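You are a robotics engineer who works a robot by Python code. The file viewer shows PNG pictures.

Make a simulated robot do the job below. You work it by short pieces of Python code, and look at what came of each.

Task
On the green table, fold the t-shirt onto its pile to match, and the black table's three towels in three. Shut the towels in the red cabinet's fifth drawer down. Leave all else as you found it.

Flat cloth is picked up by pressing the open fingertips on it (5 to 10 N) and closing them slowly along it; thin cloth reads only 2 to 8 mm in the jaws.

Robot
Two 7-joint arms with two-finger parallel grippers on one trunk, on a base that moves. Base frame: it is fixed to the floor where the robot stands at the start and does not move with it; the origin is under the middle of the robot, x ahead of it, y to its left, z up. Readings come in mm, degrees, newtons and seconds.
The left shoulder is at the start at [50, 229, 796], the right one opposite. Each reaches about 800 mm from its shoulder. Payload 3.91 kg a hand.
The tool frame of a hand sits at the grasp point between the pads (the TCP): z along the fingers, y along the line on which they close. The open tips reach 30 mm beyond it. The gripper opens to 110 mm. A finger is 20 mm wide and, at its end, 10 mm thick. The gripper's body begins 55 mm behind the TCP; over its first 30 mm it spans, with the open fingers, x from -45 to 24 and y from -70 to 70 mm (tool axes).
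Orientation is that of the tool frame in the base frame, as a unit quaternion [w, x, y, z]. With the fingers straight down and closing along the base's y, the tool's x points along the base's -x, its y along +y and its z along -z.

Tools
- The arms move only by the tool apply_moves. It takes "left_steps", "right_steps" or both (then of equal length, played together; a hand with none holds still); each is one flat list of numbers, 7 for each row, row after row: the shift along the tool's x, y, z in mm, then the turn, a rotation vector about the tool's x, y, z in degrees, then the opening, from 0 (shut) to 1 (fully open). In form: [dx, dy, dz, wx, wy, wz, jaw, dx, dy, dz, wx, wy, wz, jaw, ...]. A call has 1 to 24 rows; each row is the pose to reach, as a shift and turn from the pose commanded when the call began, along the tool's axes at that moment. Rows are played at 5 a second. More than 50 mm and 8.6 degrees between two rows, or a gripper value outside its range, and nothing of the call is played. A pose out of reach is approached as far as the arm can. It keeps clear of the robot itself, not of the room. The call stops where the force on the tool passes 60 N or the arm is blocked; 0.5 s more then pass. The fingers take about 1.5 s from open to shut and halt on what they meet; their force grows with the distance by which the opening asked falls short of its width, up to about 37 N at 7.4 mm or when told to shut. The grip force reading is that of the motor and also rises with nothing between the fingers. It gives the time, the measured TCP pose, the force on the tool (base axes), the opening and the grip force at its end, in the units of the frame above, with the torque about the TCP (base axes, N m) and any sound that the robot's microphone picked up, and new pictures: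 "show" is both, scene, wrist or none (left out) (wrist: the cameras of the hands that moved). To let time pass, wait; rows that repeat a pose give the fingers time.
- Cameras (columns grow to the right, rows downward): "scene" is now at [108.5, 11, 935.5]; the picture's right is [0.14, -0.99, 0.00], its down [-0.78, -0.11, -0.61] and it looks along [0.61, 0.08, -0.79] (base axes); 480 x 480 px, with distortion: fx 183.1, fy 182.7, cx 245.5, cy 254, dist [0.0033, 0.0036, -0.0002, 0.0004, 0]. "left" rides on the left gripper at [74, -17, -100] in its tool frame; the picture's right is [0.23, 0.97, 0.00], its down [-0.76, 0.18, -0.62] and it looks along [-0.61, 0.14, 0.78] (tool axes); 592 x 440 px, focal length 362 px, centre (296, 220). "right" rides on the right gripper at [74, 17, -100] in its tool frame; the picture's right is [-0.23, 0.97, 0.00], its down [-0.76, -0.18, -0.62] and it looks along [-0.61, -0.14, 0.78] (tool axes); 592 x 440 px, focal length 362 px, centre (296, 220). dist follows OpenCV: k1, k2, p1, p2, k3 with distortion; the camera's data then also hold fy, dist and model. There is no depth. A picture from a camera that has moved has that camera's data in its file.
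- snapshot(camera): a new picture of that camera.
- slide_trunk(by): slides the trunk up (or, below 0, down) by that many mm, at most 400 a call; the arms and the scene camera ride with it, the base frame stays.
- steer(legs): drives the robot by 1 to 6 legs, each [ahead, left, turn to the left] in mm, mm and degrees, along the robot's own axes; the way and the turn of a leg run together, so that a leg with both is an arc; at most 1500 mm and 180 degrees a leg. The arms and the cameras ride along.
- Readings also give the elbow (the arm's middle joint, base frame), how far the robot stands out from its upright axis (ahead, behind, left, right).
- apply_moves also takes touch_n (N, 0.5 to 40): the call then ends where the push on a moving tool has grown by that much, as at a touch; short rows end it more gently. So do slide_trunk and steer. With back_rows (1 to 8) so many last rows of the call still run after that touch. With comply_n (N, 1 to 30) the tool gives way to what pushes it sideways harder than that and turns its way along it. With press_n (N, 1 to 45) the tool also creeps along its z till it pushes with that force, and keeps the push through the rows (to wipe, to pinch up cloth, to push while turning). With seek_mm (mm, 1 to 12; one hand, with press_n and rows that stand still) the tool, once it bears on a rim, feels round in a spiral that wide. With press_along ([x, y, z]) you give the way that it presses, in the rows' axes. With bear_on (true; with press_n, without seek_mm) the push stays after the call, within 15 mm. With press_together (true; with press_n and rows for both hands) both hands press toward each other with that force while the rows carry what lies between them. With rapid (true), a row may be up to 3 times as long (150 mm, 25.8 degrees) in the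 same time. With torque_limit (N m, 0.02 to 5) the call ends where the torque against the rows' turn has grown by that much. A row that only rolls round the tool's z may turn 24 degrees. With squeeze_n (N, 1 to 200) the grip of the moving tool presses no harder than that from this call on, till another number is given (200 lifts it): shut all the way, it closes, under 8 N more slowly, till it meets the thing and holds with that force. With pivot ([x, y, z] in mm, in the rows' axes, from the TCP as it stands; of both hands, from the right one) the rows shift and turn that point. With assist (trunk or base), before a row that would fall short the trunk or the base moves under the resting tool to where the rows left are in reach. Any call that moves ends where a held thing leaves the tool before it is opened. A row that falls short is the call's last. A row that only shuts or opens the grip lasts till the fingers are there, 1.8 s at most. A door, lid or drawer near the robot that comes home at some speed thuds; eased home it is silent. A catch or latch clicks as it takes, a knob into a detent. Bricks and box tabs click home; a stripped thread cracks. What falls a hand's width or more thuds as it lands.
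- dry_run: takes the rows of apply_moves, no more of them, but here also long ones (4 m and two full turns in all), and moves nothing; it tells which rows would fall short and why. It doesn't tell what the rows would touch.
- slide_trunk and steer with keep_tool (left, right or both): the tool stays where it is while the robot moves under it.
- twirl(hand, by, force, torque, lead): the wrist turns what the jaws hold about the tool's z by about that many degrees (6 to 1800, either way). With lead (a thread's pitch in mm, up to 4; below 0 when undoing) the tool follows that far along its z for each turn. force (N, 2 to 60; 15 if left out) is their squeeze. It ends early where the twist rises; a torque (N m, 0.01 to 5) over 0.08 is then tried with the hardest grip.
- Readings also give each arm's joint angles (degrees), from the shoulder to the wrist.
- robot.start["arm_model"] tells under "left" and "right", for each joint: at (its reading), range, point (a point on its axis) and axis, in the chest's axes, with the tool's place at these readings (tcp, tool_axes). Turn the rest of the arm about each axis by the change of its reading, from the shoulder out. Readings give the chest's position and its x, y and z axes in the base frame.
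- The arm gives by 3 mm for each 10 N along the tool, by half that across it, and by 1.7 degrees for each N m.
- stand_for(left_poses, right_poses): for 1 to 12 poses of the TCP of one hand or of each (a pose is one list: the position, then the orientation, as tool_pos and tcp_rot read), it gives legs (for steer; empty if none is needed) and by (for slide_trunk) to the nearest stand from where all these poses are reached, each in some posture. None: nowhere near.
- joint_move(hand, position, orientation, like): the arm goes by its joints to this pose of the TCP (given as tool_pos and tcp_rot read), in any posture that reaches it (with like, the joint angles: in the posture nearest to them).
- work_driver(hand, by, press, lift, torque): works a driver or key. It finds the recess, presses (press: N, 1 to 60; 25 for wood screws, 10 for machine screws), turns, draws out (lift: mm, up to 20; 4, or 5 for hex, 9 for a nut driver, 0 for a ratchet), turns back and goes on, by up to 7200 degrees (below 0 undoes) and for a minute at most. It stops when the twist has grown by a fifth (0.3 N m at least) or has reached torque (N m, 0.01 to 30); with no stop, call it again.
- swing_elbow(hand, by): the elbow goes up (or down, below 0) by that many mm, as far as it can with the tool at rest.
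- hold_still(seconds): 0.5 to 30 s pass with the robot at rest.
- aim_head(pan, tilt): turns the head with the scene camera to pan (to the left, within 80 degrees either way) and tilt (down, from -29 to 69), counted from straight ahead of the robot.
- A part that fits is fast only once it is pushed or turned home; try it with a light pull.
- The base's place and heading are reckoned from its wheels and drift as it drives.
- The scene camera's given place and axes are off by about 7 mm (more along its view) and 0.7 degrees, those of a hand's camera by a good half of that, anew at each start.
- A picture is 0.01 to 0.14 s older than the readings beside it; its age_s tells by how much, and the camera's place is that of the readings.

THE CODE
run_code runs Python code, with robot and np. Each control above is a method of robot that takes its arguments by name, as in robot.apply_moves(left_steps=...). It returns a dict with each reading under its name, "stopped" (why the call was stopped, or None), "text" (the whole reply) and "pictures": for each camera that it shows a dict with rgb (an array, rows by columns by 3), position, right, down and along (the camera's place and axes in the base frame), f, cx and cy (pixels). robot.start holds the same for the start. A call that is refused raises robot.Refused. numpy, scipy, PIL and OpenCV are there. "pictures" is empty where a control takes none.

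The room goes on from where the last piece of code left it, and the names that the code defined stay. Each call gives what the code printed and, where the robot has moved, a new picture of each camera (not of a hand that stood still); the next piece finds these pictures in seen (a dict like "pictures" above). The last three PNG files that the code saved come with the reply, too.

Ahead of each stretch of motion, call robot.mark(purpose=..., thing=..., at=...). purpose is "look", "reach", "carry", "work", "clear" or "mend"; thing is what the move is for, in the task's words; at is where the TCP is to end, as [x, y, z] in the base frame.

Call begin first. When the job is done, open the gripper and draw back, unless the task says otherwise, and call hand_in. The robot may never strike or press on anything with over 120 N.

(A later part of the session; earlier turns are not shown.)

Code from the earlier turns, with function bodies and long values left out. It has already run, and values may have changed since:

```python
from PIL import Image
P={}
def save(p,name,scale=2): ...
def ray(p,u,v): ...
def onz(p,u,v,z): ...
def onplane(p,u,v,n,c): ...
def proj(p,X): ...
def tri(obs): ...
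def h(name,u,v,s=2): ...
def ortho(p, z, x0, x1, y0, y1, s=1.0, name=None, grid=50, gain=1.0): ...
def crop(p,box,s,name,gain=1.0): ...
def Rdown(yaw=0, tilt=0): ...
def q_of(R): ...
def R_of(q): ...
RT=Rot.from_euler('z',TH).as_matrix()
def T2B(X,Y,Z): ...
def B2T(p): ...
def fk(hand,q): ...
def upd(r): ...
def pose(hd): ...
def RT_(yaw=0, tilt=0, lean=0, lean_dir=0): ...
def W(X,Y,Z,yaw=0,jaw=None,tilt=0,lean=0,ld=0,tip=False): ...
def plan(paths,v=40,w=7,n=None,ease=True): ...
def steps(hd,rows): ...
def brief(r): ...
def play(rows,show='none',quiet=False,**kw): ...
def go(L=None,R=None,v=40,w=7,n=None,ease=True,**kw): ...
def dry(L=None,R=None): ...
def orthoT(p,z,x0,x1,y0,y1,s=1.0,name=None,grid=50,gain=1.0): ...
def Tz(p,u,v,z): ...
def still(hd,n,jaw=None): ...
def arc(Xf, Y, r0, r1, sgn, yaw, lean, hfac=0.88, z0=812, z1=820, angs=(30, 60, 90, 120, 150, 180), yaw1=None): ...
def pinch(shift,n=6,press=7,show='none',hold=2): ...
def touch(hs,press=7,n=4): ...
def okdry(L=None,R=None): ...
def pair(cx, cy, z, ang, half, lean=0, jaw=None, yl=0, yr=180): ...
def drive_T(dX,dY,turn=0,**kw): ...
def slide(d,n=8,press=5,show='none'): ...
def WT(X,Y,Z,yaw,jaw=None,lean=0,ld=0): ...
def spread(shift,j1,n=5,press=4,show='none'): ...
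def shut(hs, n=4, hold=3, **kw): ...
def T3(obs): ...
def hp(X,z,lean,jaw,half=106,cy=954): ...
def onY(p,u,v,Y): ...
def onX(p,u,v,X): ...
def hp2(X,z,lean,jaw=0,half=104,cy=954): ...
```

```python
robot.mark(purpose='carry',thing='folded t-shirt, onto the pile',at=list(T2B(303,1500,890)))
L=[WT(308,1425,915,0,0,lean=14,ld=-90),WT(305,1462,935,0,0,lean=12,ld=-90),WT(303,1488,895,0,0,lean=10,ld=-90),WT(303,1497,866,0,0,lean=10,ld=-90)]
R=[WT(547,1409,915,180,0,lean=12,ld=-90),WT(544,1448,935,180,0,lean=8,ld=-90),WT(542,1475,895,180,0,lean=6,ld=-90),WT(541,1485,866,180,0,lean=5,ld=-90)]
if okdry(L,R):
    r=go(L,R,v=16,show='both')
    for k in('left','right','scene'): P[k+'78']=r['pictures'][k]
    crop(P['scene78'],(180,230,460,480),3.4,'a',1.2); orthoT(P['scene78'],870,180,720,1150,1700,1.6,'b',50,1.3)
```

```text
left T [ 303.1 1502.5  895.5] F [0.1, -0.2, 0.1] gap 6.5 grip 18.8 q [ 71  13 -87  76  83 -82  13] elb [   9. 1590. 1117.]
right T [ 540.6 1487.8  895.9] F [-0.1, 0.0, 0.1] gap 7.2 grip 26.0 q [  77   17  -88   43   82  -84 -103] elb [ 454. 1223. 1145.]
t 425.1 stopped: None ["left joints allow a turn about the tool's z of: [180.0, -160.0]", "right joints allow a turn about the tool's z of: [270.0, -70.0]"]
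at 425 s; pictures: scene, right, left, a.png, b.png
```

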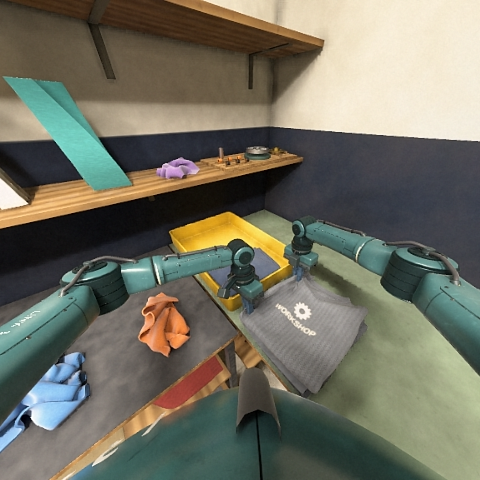

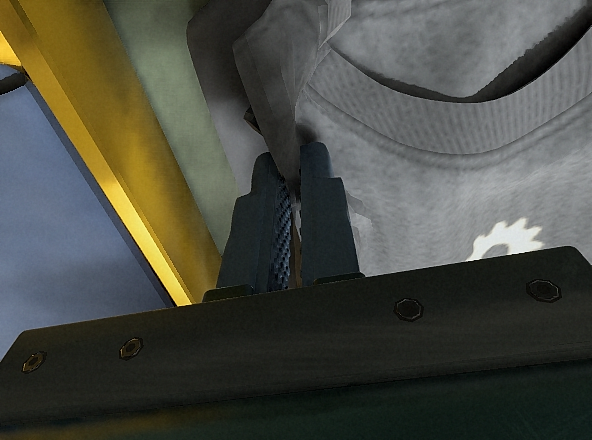

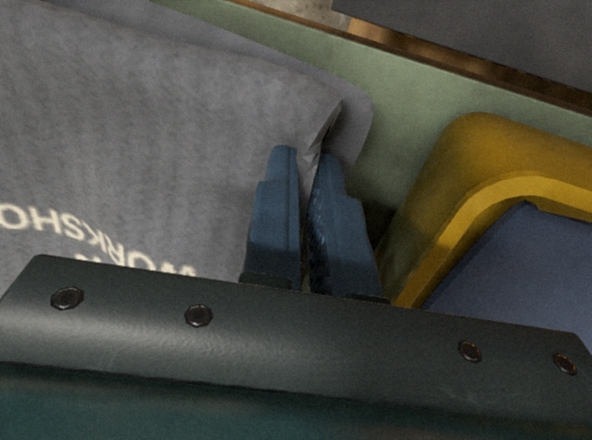

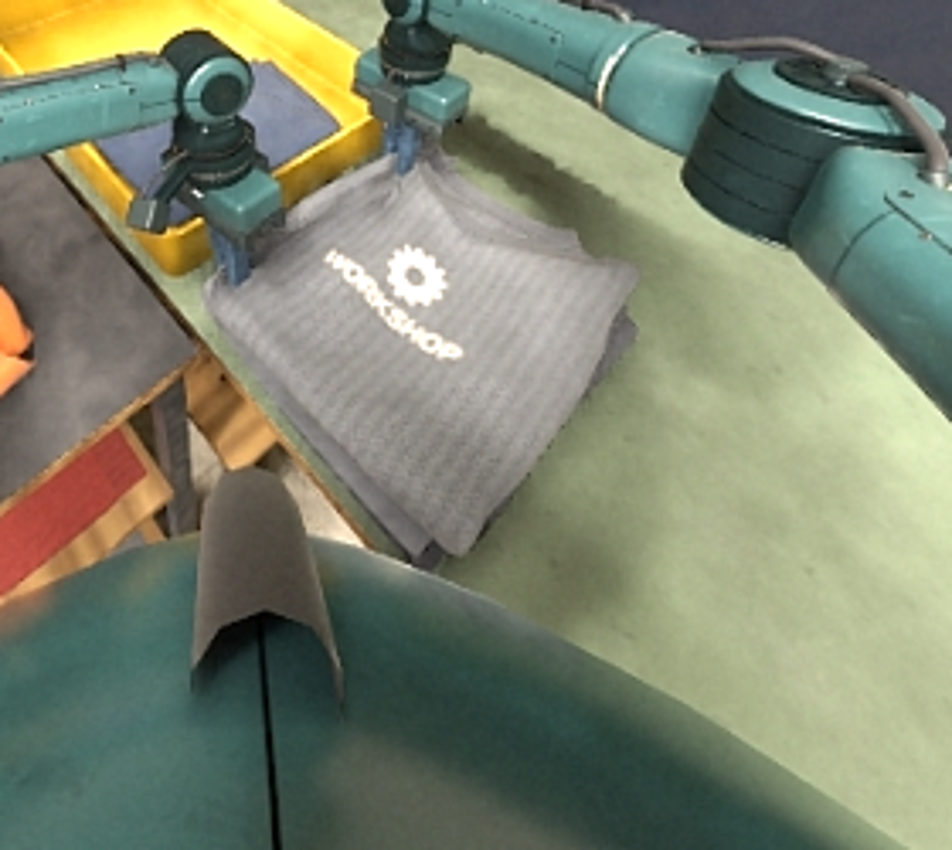

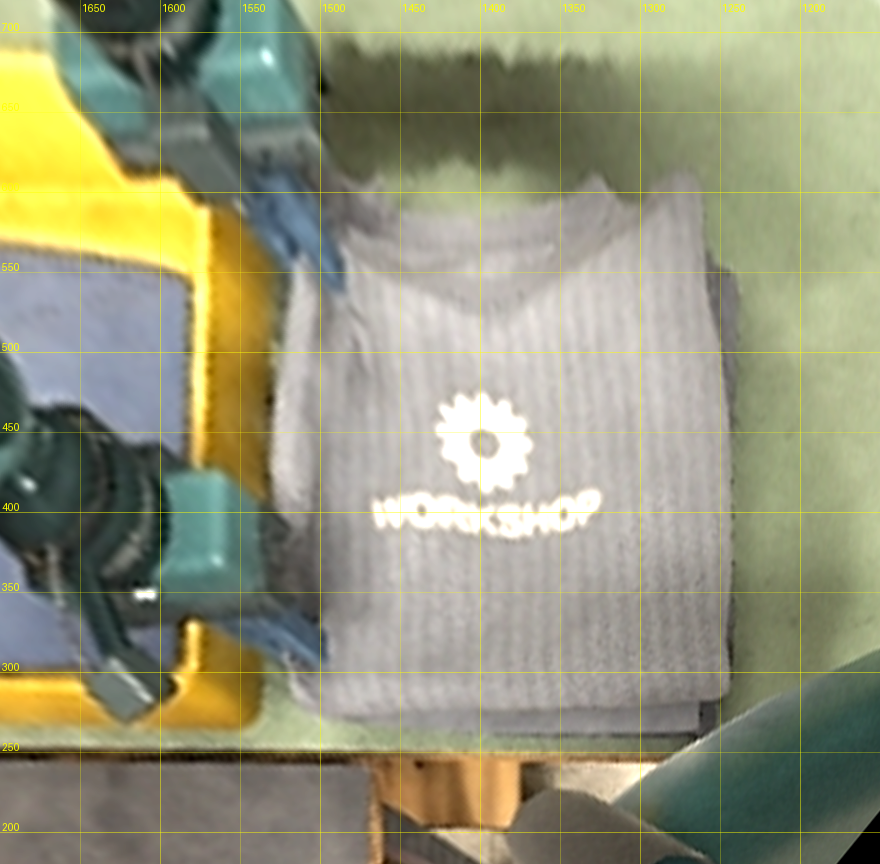

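```python
orthoT(P['left78'],841,220,480,1300,1660,2.4,'a',20,1.7); orthoT(P['right78'],841,420,660,1300,1660,2.4,'b',20,1.3); crop(P['scene78'],(270,350,350,410),11,'c',1.5)
```

```text
at 425 s; pictures: a.png, b.png, c.png
```

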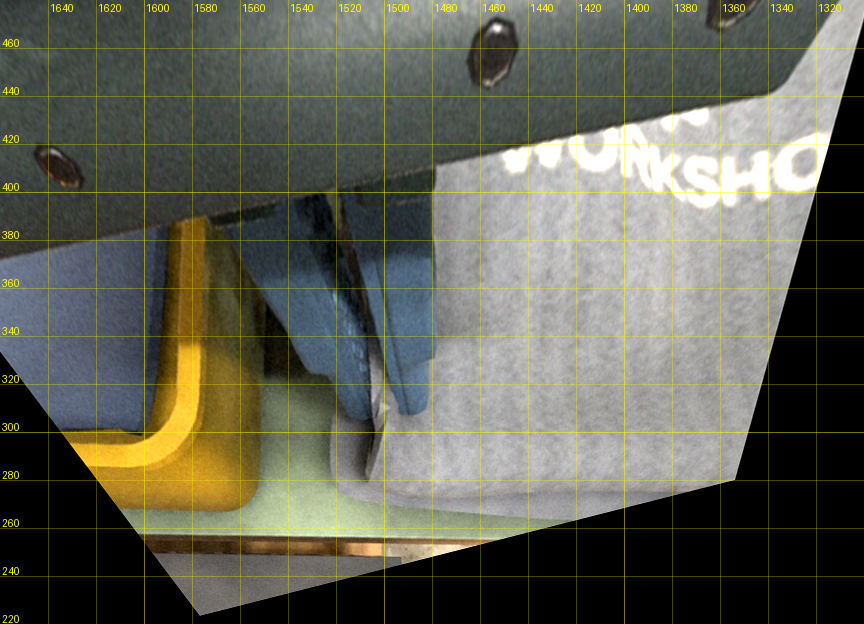

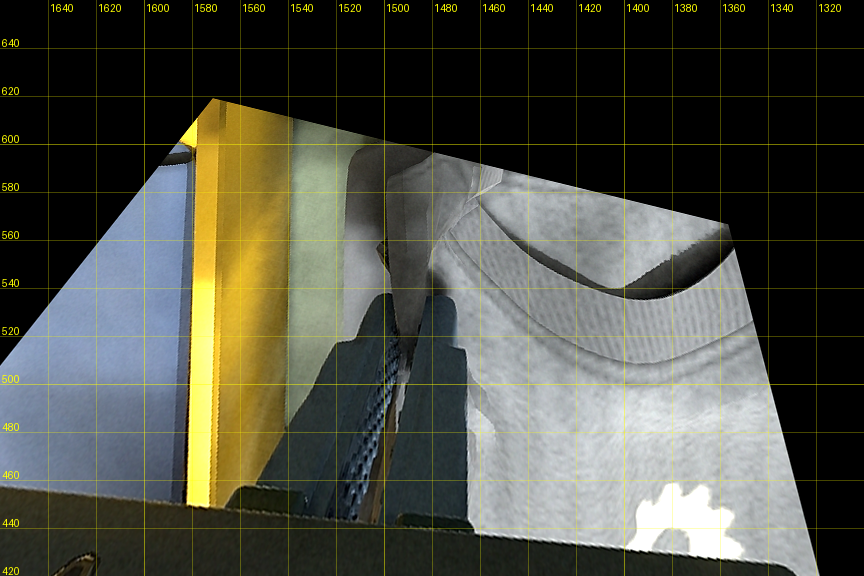

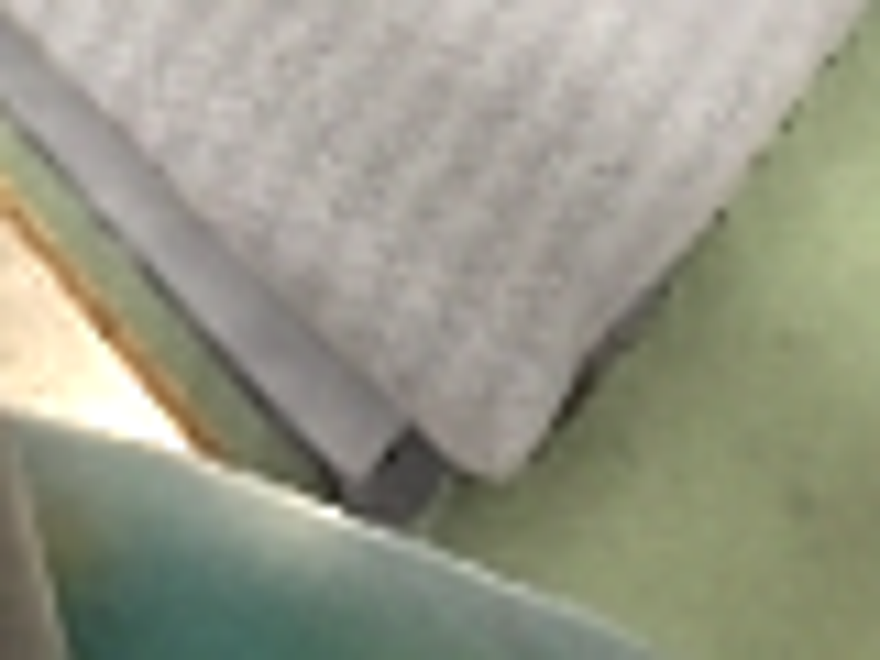

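```python
ks=[k for k in P if k.startswith('scene')]
for k in ks[:12]: print(k,B2T(P[k]['position']).round(0),np.round(RT.T@np.array(P[k]['along']),2))
```

```text
scene3 [  30.  936. 1356.] [ 0.8 -0.  -0.6]
scene4 [  30.  936. 1357.] [ 0.8 -0.  -0.6]
scene5 [  30.  936. 1358.] [ 0.8 -0.  -0.6]
scene6 [  30.  936. 1357.] [ 0.8 -0.  -0.6]
scene7 [ 231.  934. 1314.] [ 0.8 -0.  -0.6]
scene8 [ 230.  934. 1314.] [ 0.8 -0.  -0.6]
scene9 [ 127.  935. 1310.] [ 0.8 -0.  -0.6]
scene10 [ 127.  935. 1310.] [ 0.8 -0.  -0.6]
scene11 [ 127.  935. 1311.] [ 0.8 -0.  -0.6]
scene13 [ 129. 1103. 1310.] [ 0.8 -0.  -0.6]
scene14 [ 130.  794. 1310.] [ 0.8 -0.  -0.6]
scene15 [ 129.  793. 1310.] [ 0.8 -0.  -0.6]
at 425 s; pictures: none, as the robot has not moved
```

```python
print(B2T(P['scene74']['position']))
orthoT(P['scene9'],853,220,720,1150,1620,1.8,'a',50,1.3); orthoT(P['scene13'],853,220,720,1150,1620,1.8,'b',50,1.3); orthoT(P['scene3'],853,220,720,1150,1620,1.8,'c',50,1.3)
```

```text
[ 178.9  932.7 1374.5]
at 425 s; pictures: a.png, b.png, c.png
```

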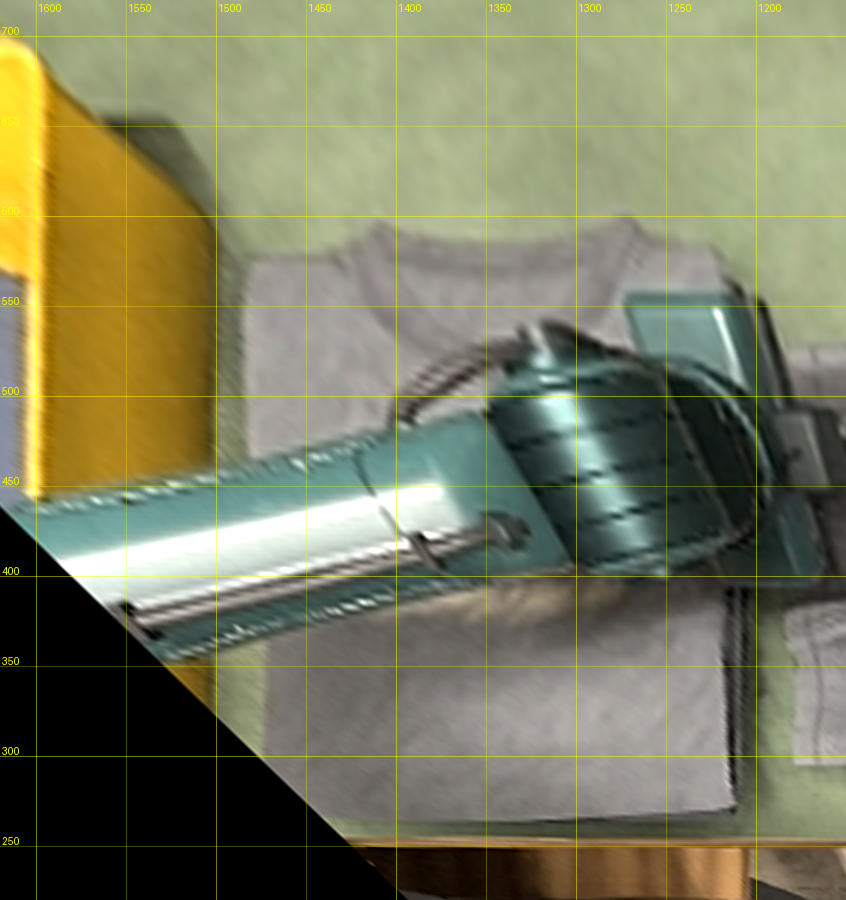

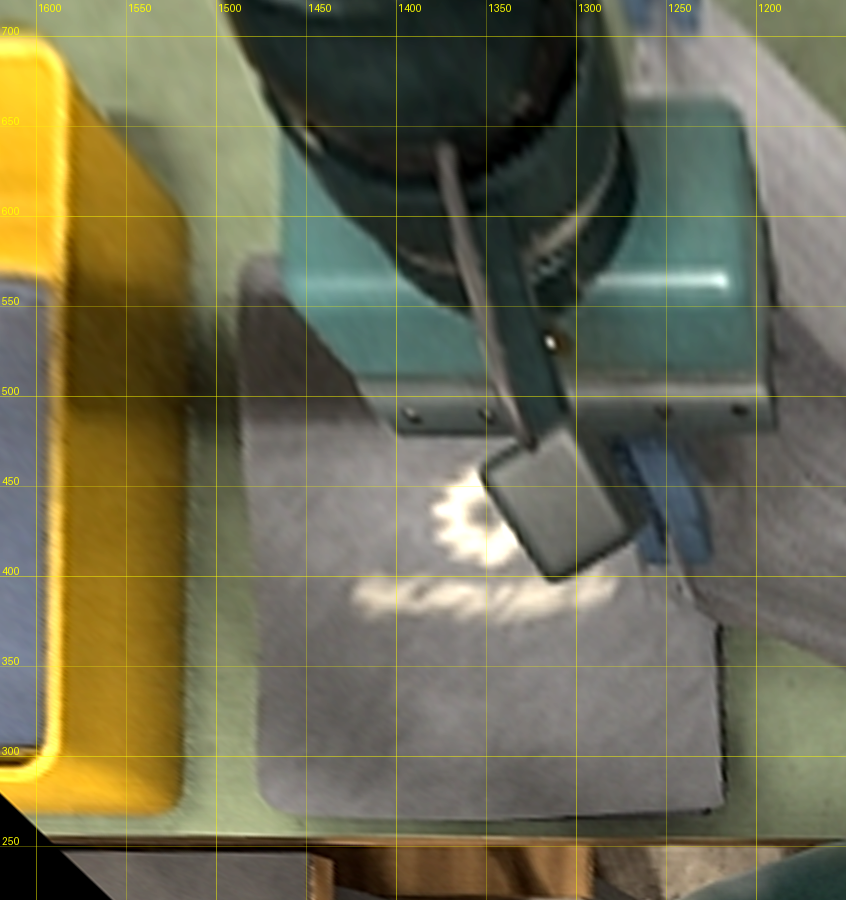

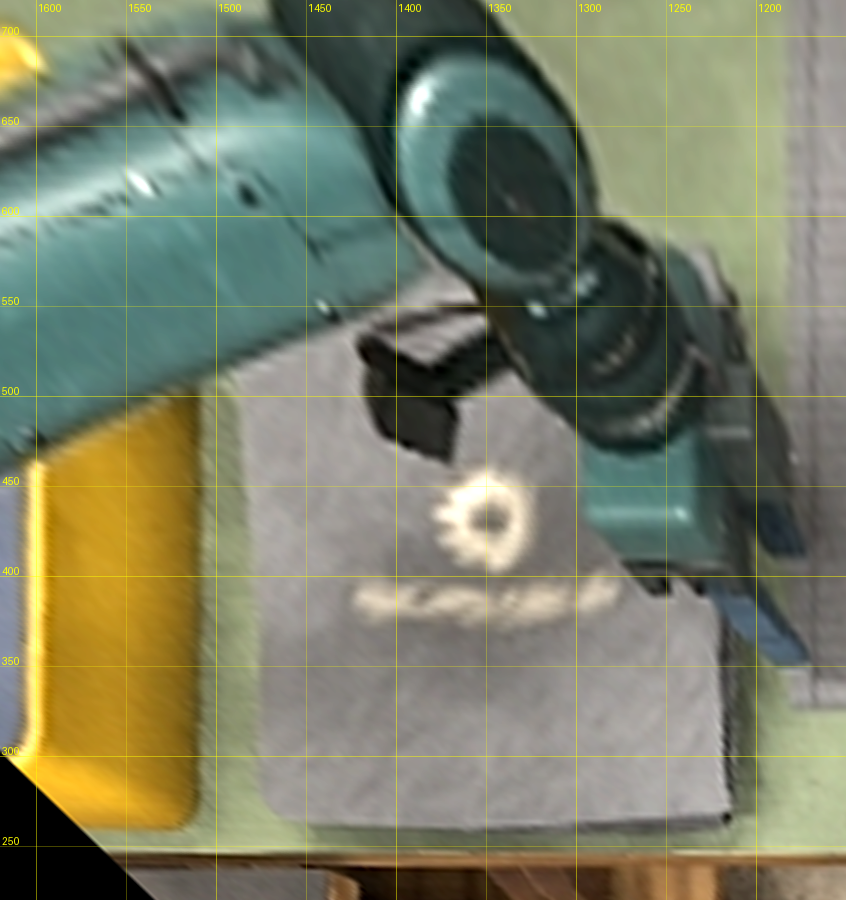

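```python
L=[WT(302,1502,853,0,0,lean=10,ld=-90)]
R=[WT(540,1490,853,180,0,lean=5,ld=-90)]
if okdry(L,R):
    go(L,R,v=15)
    touch(['left','right'],press=5,n=6)
```

```text
left T [ 302.2 1506.8  884.4] F [1.2, -0.9, 3.4] gap 6.5 grip 20.1 q [ 70  13 -88  75  82 -81  12] elb [   8. 1589. 1112.]
right T [ 540.9 1492.4  884.4] F [0.3, -0.9, 2.9] gap 7.2 grip 26.2 q [  76   14  -88   38   82  -83 -105] elb [ 445. 1232. 1139.]
t 426.3 stopped: None ["left joints allow a turn about the tool's z of: [180.0, -160.0]", "right joints allow a turn about the tool's z of: [280.0, -60.0]"]
left T [ 301.9 1506.3  883.9] F [0.9, -0.6, 4.4] gap 6.5 grip 19.8 q [ 70  13 -88  75  81 -81  12] elb [   8. 1588. 1111.]
right T [ 540.8 1491.9  882.9] F [0.7, -0.4, 4.3] gap 7.2 grip 26.2 q [  75   14  -88   38   81  -83 -105] elb [ 446. 1232. 1138.]
t 427.7 stopped: None ["left joints allow a turn about the tool's z of: [180.0, -160.0]", "right joints allow a turn about the tool's z of: [280.0, -60.0]"]
at 428 s; pictures: scene, right, left
```

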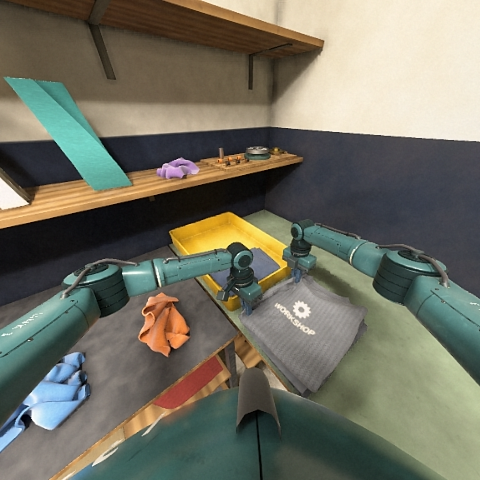

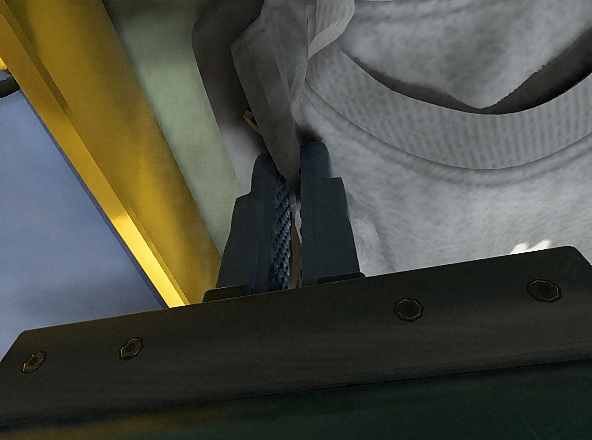

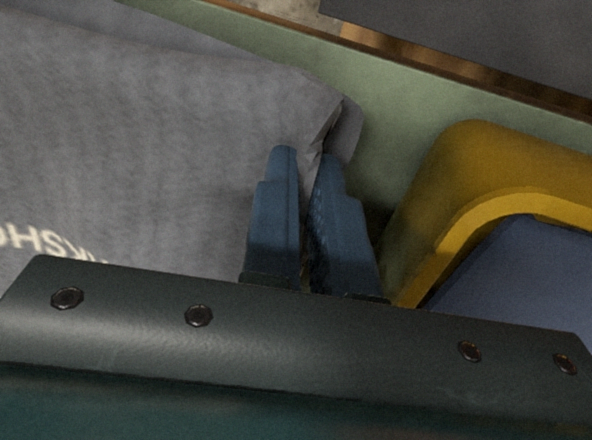

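```python
robot.mark(purpose='mend',thing='pile of t-shirts, back to its place',at=list(T2B(302,1472,884)))
r=slide({'left':(0,-34),'right':(0,-22)},n=8,press=4.5,show='both')
for k in('left','right','scene'): P[k+'79']=r['pictures'][k]
orthoT(P['left79'],843,220,480,1300,1660,2.4,'a',20,1.7); orthoT(P['right79'],843,420,660,1300,1660,2.4,'b',20,1.3); orthoT(P['scene79'],870,180,720,1150,1700,1.6,'c',50,1.3)
```

```text
left T [ 302.2 1475.   883.7] F [0.5, 1.8, 2.8] gap 6.5 grip 18.9 q [ 70  11 -88  79  80 -81  18] elb [  14. 1583. 1107.]
right T [ 539.7 1473.   883.1] F [-0.5, 2.6, 3.5] gap 7.2 grip 25.7 q [  75   21  -88   49   81  -83 -101] elb [ 465. 1204. 1137.]
t 429.6 stopped: None ["left joints allow a turn about the tool's z of: [190.0, -160.0]", "right joints allow a turn about the tool's z of: [270.0, -70.0]"]
at 430 s; pictures: scene, right, left, a.png, b.png, c.png
```

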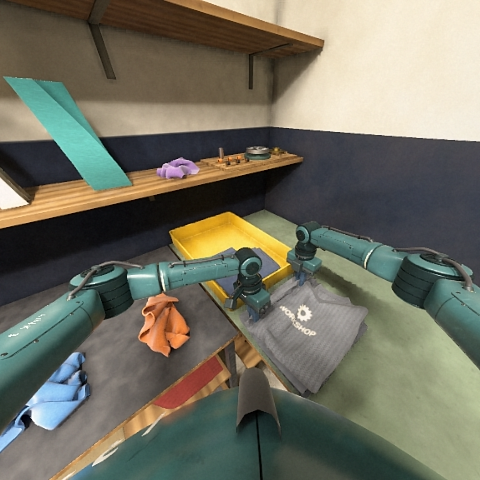

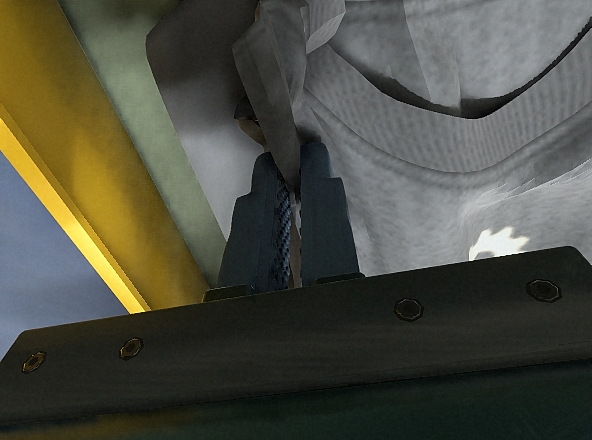

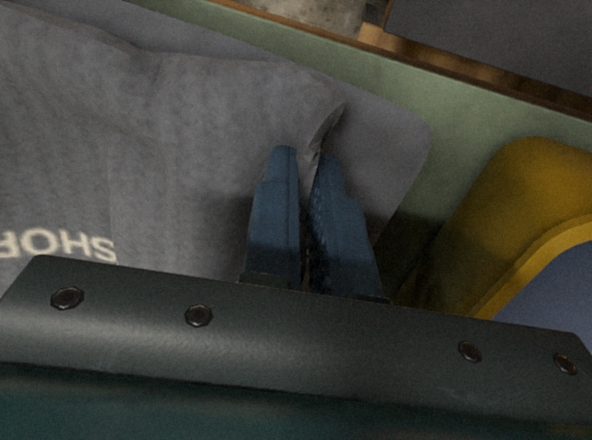

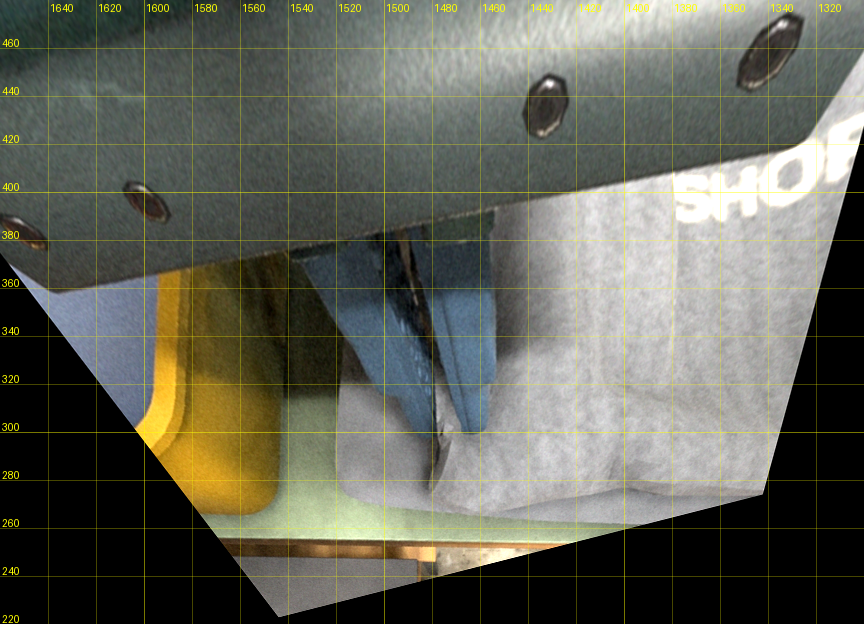

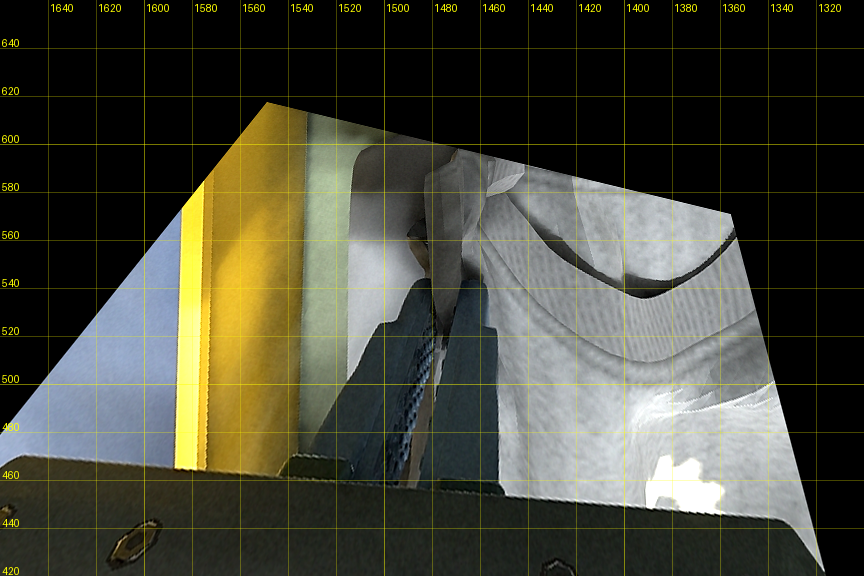

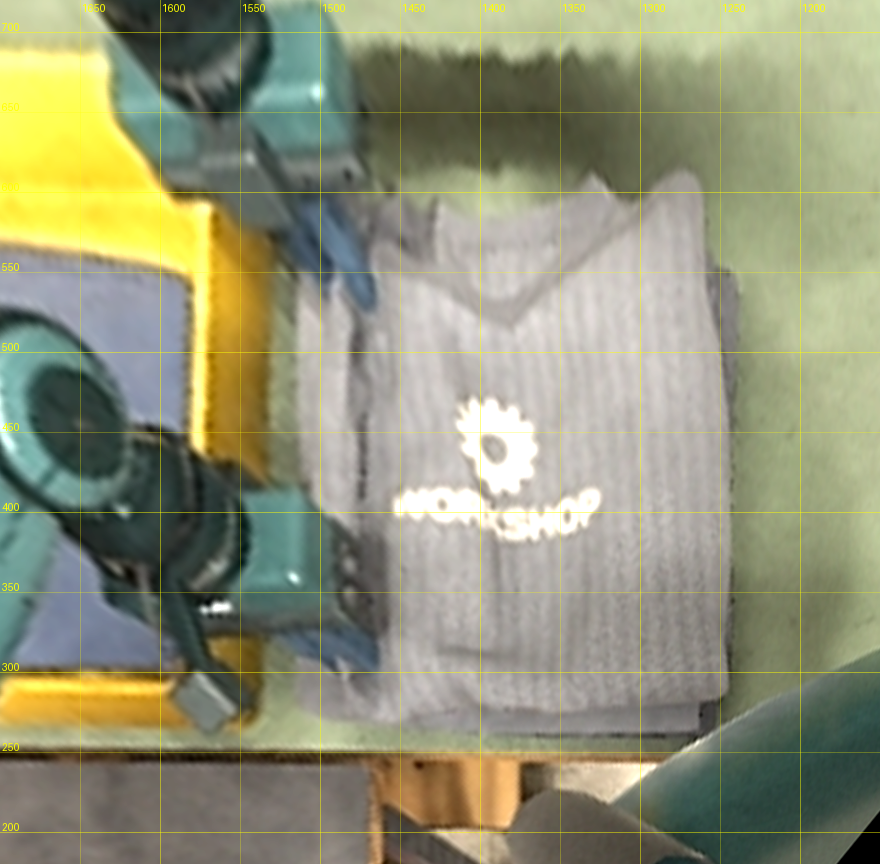

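```python
def side(ps,box,s,name,gain=1.3):
    ims=[Image.fromarray(np.clip(p['rgb'].astype(float)*gain,0,255).astype(np.uint8)).crop(box) for p in ps]
    ims=[im.resize((int(im.width*s),int(im.height*s)),Image.BICUBIC) for im in ims]
    out=Image.new('RGB',(sum(i.width for i in ims),ims[0].height))
    x=0
    for im in ims: out.paste(im,(x,0)); x+=im.width
    out.save(name+'.png')
side([P['scene77'],P['scene79']],(215,290,325,410),5,'a')
orthoT(P['scene76'],812,100,500,1150,1700,1.6,'b',50,1.3); orthoT(P['scene77'],812,100,500,1150,1700,1.6,'c',50,1.3)
```

```text
at 430 s; pictures: a.png, b.png, c.png
```

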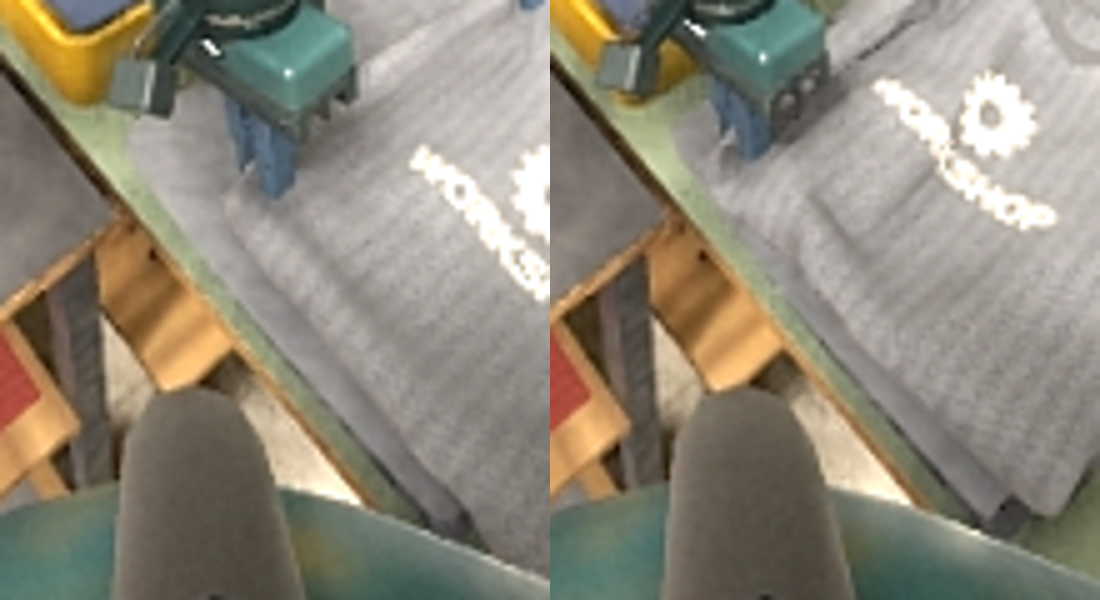

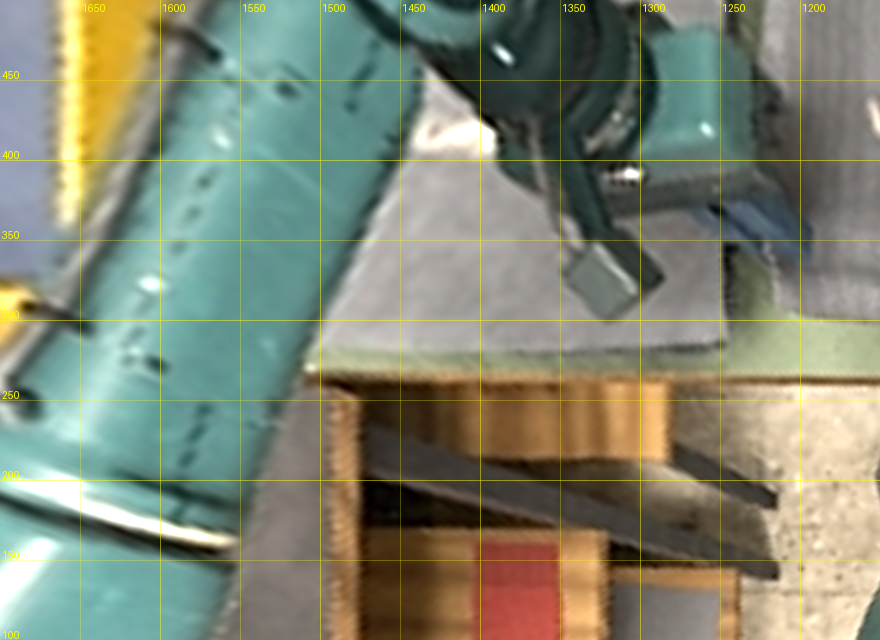

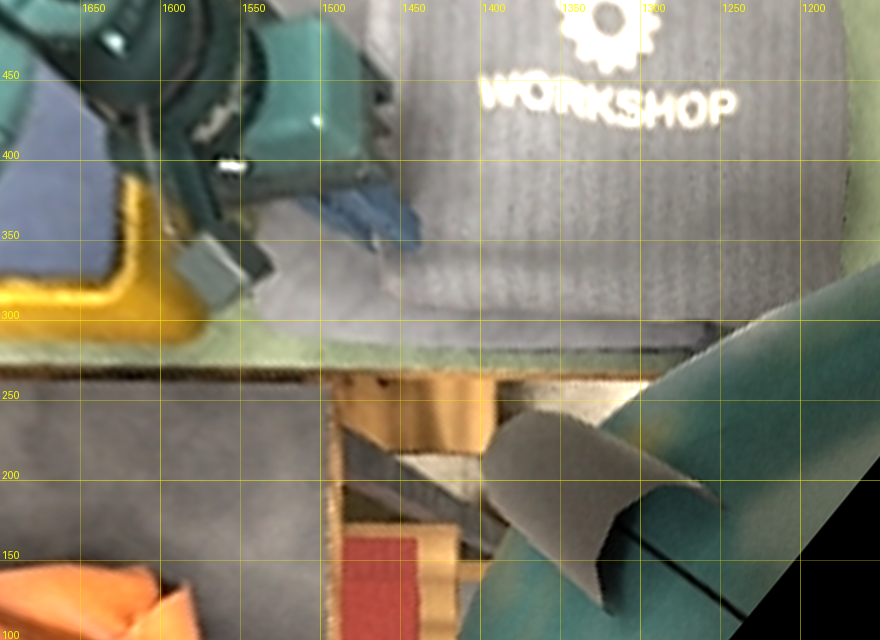

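```python
robot.mark(purpose='mend',thing='folded t-shirt, edge flush with the pile',at=list(T2B(301,1509,890)))
L=[WT(302,1478,874,0,0,lean=10,ld=-90),WT(300,1505,872,0,0,lean=14,ld=-90),WT(300,1505,861,0,0,lean=16,ld=-90)]
R=[WT(540,1474,874,180,0,lean=5,ld=-90),WT(541,1494,872,180,0,lean=6,ld=-90),WT(541,1494,861,180,0,lean=7,ld=-90)]
if okdry(L,R):
    r=go(L,R,v=12,show='both')
    for k in('left','right','scene'): P[k+'80']=r['pictures'][k]
    orthoT(P['scene80'],870,180,720,1150,1700,1.6,'c',50,1.3)
L2=[WT(300,1510,866,0,0.3,lean=16,ld=-90),WT(300,1528,884,0,0.3,lean=14,ld=-90),WT(295,1535,935,0,0.3,lean=8,ld=-90)]
R2=[WT(541,1499,864,180,0.3,lean=5,ld=-90),WT(541,1522,884,180,0.3,lean=0,ld=-90),WT(535,1525,935,180,0.3,lean=0,ld=-90)]
print(okdry(L2,R2))
```

```text
left T [ 300.  1511.8  889.3] F [0.9, -0.1, 0.8] gap 6.5 grip 18.4 q [ 69  14 -84  72  86 -83   7] elb [   2. 1589. 1105.]
right T [ 541.  1495.3  888.7] F [-0.7, 0.1, 0.5] gap 7.2 grip 25.8 q [  76   12  -88   34   80  -85 -107] elb [ 436. 1245. 1140.]
t 431.6 stopped: None ["left joints allow a turn about the tool's z of: [170.0, -160.0]", "right joints allow a turn about the tool's z of: [280.0, -60.0]"]
True
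at 432 s; pictures: scene, right, left, c.png
```

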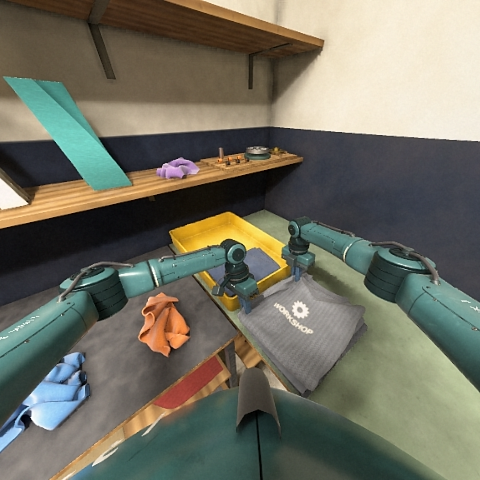

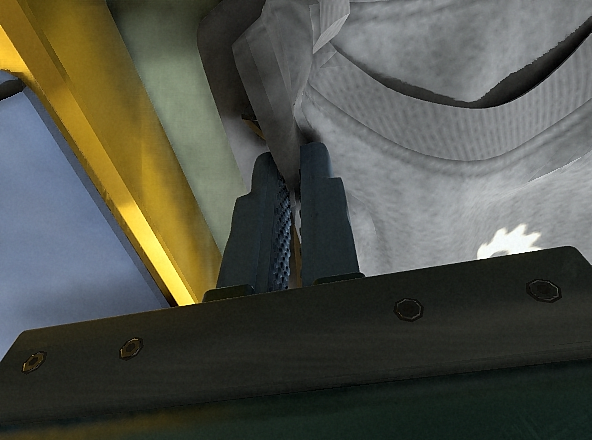

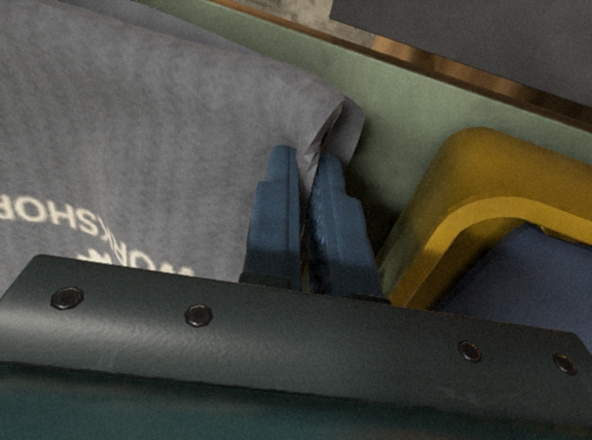

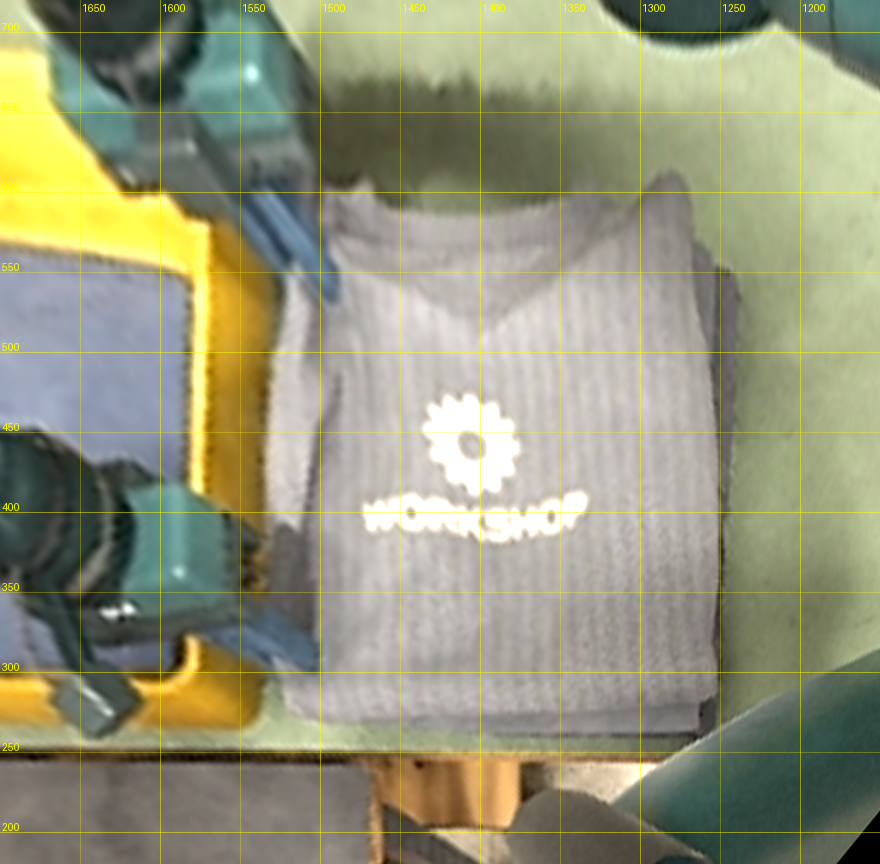

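```python
robot.mark(purpose='clear',thing='folded t-shirt',at=list(T2B(200,1500,990)))
L2=[WT(300,1508,867,0,0.3,lean=15,ld=-90),WT(300,1520,888,0,0.3,lean=12,ld=-90),WT(290,1524,930,0,0.3,lean=8,ld=-90),WT(130,1500,975,0,0.35)]
R2=[WT(541,1498,865,180,0.3,lean=5,ld=-90),WT(541,1517,888,180,0.3,lean=0,ld=-90),WT(535,1520,930,180,0.3,lean=0,ld=-90),WT(520,1130,975,160,0.35)]
if okdry(L2,R2):
    go(L2[:3],R2[:3],v=18); r=go(L2[3:],R2[3:],v=45,show='both')
    for k in('left','right','scene'): P[k+'81']=r['pictures'][k]
    orthoT(P['scene81'],870,180,720,1150,1700,1.6,'c',50,1.3); crop(P['scene81'],(200,240,420,420),4,'a',1.2)
```

```text
left T [ 289.6 1527.9  959. ] F [-0.1, -0.2, -0.1] gap 33.1 grip 0.0 q [ 77  17 -83  82  85 -89  14] elb [  -6. 1608. 1147.]
right T [ 535.6 1519.7  960. ] F [0.2, 0.0, 0.0] gap 33.1 grip 0.0 q [  81   15  -83   43   81  -87 -102] elb [ 454. 1233. 1170.]
t 434.1 stopped: None ["left joints allow a turn about the tool's z of: [180.0, -160.0]", "right joints allow a turn about the tool's z of: [270.0, -70.0]"]
left T [ 130.6 1500.6 1005.1] F [-0.5, 0.2, 0.1] gap 38.8 grip 0.1 q [ 80  42 -83 125  84 -95  32] elb [-132. 1643. 1175.]
right T [ 521.  1129.2 1002.9] F [0.0, 0.1, 0.1] gap 39.1 grip 0.1 q [ 75  95 -81 124  88 -85 -81] elb [ 447.  839. 1220.]
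t 436.7 stopped: None ["left joints allow a turn about the tool's z of: [200.0, -140.0]", "right joints allow a turn about the tool's z of: [250.0, -90.0]"]
at 437 s; pictures: scene, right, left, c.png, a.png
```

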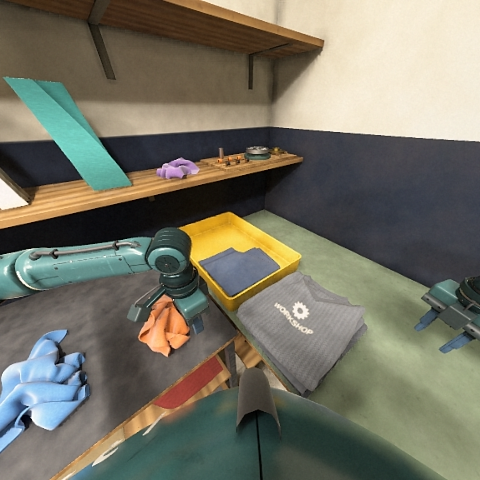

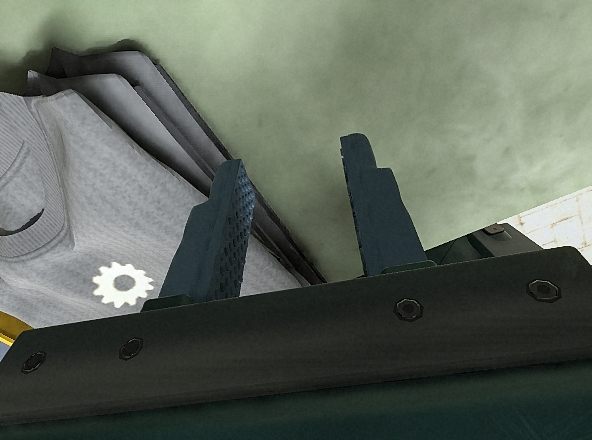

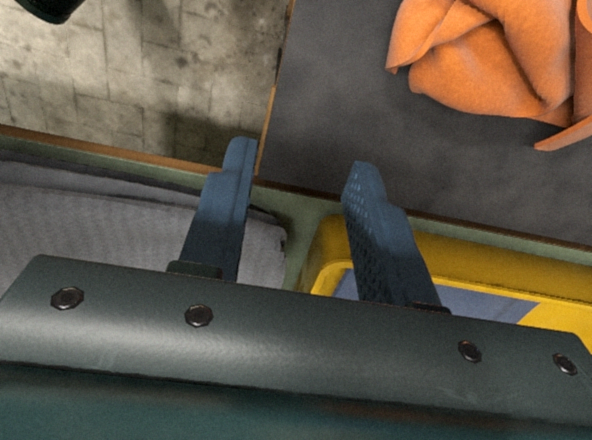

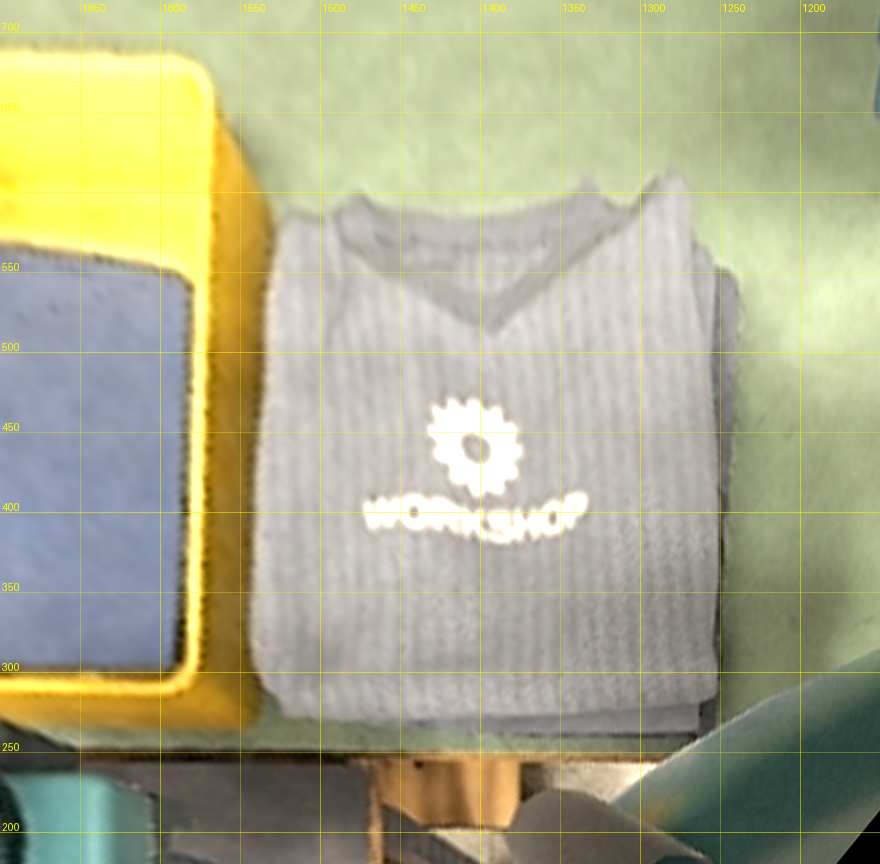

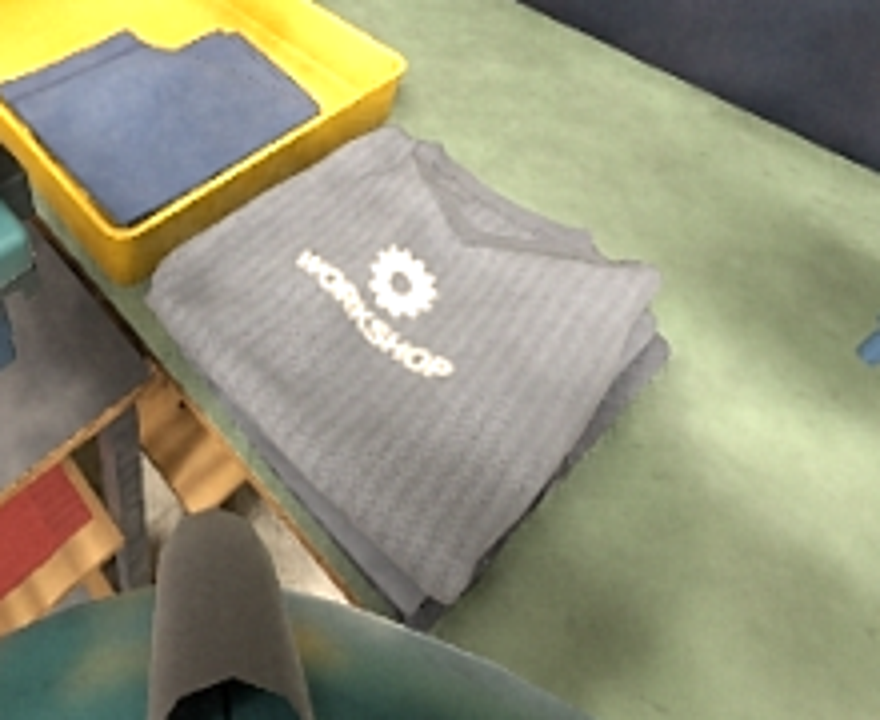

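```python
print('R shoulder',T3([(P['right81'],70,90),(P['scene81'],200+655/4,240+270/4)]))
print('gear',T3([(P['right81'],122,284),(P['scene81'],200+402/4,240+283/4)]))
print('pile top shoulder',T3([(P['right81'],120,75),(P['scene81'],200+655/4,240+318/4)]))
print('pile low shoulder',T3([(P['right81'],143,52),(P['scene81'],200+668/4,240+345/4)]))
print('neck V',T3([(P['right81'],72,250),(P['scene81'],200+468/4,240+245/4)]))
crop(P['right81'],(0,0,340,340),2.8,'a',1.3); crop(P['left81'],(0,120,340,320),2.8,'b',1.5)
```

```text
R shoulder (array([ 601., 1268.,  866.]), [11.3, 11.3])
gear (array([ 445., 1399.,  856.]), [6.0, 6.0])
pile top shoulder (array([ 589., 1250.,  834.]), [10.5, 10.5])
pile low shoulder (array([ 591., 1232.,  815.]), [10.4, 10.4])
neck V (array([ 508., 1383.,  870.]), [5.7, 5.7])
at 437 s; pictures: a.png, b.png
```

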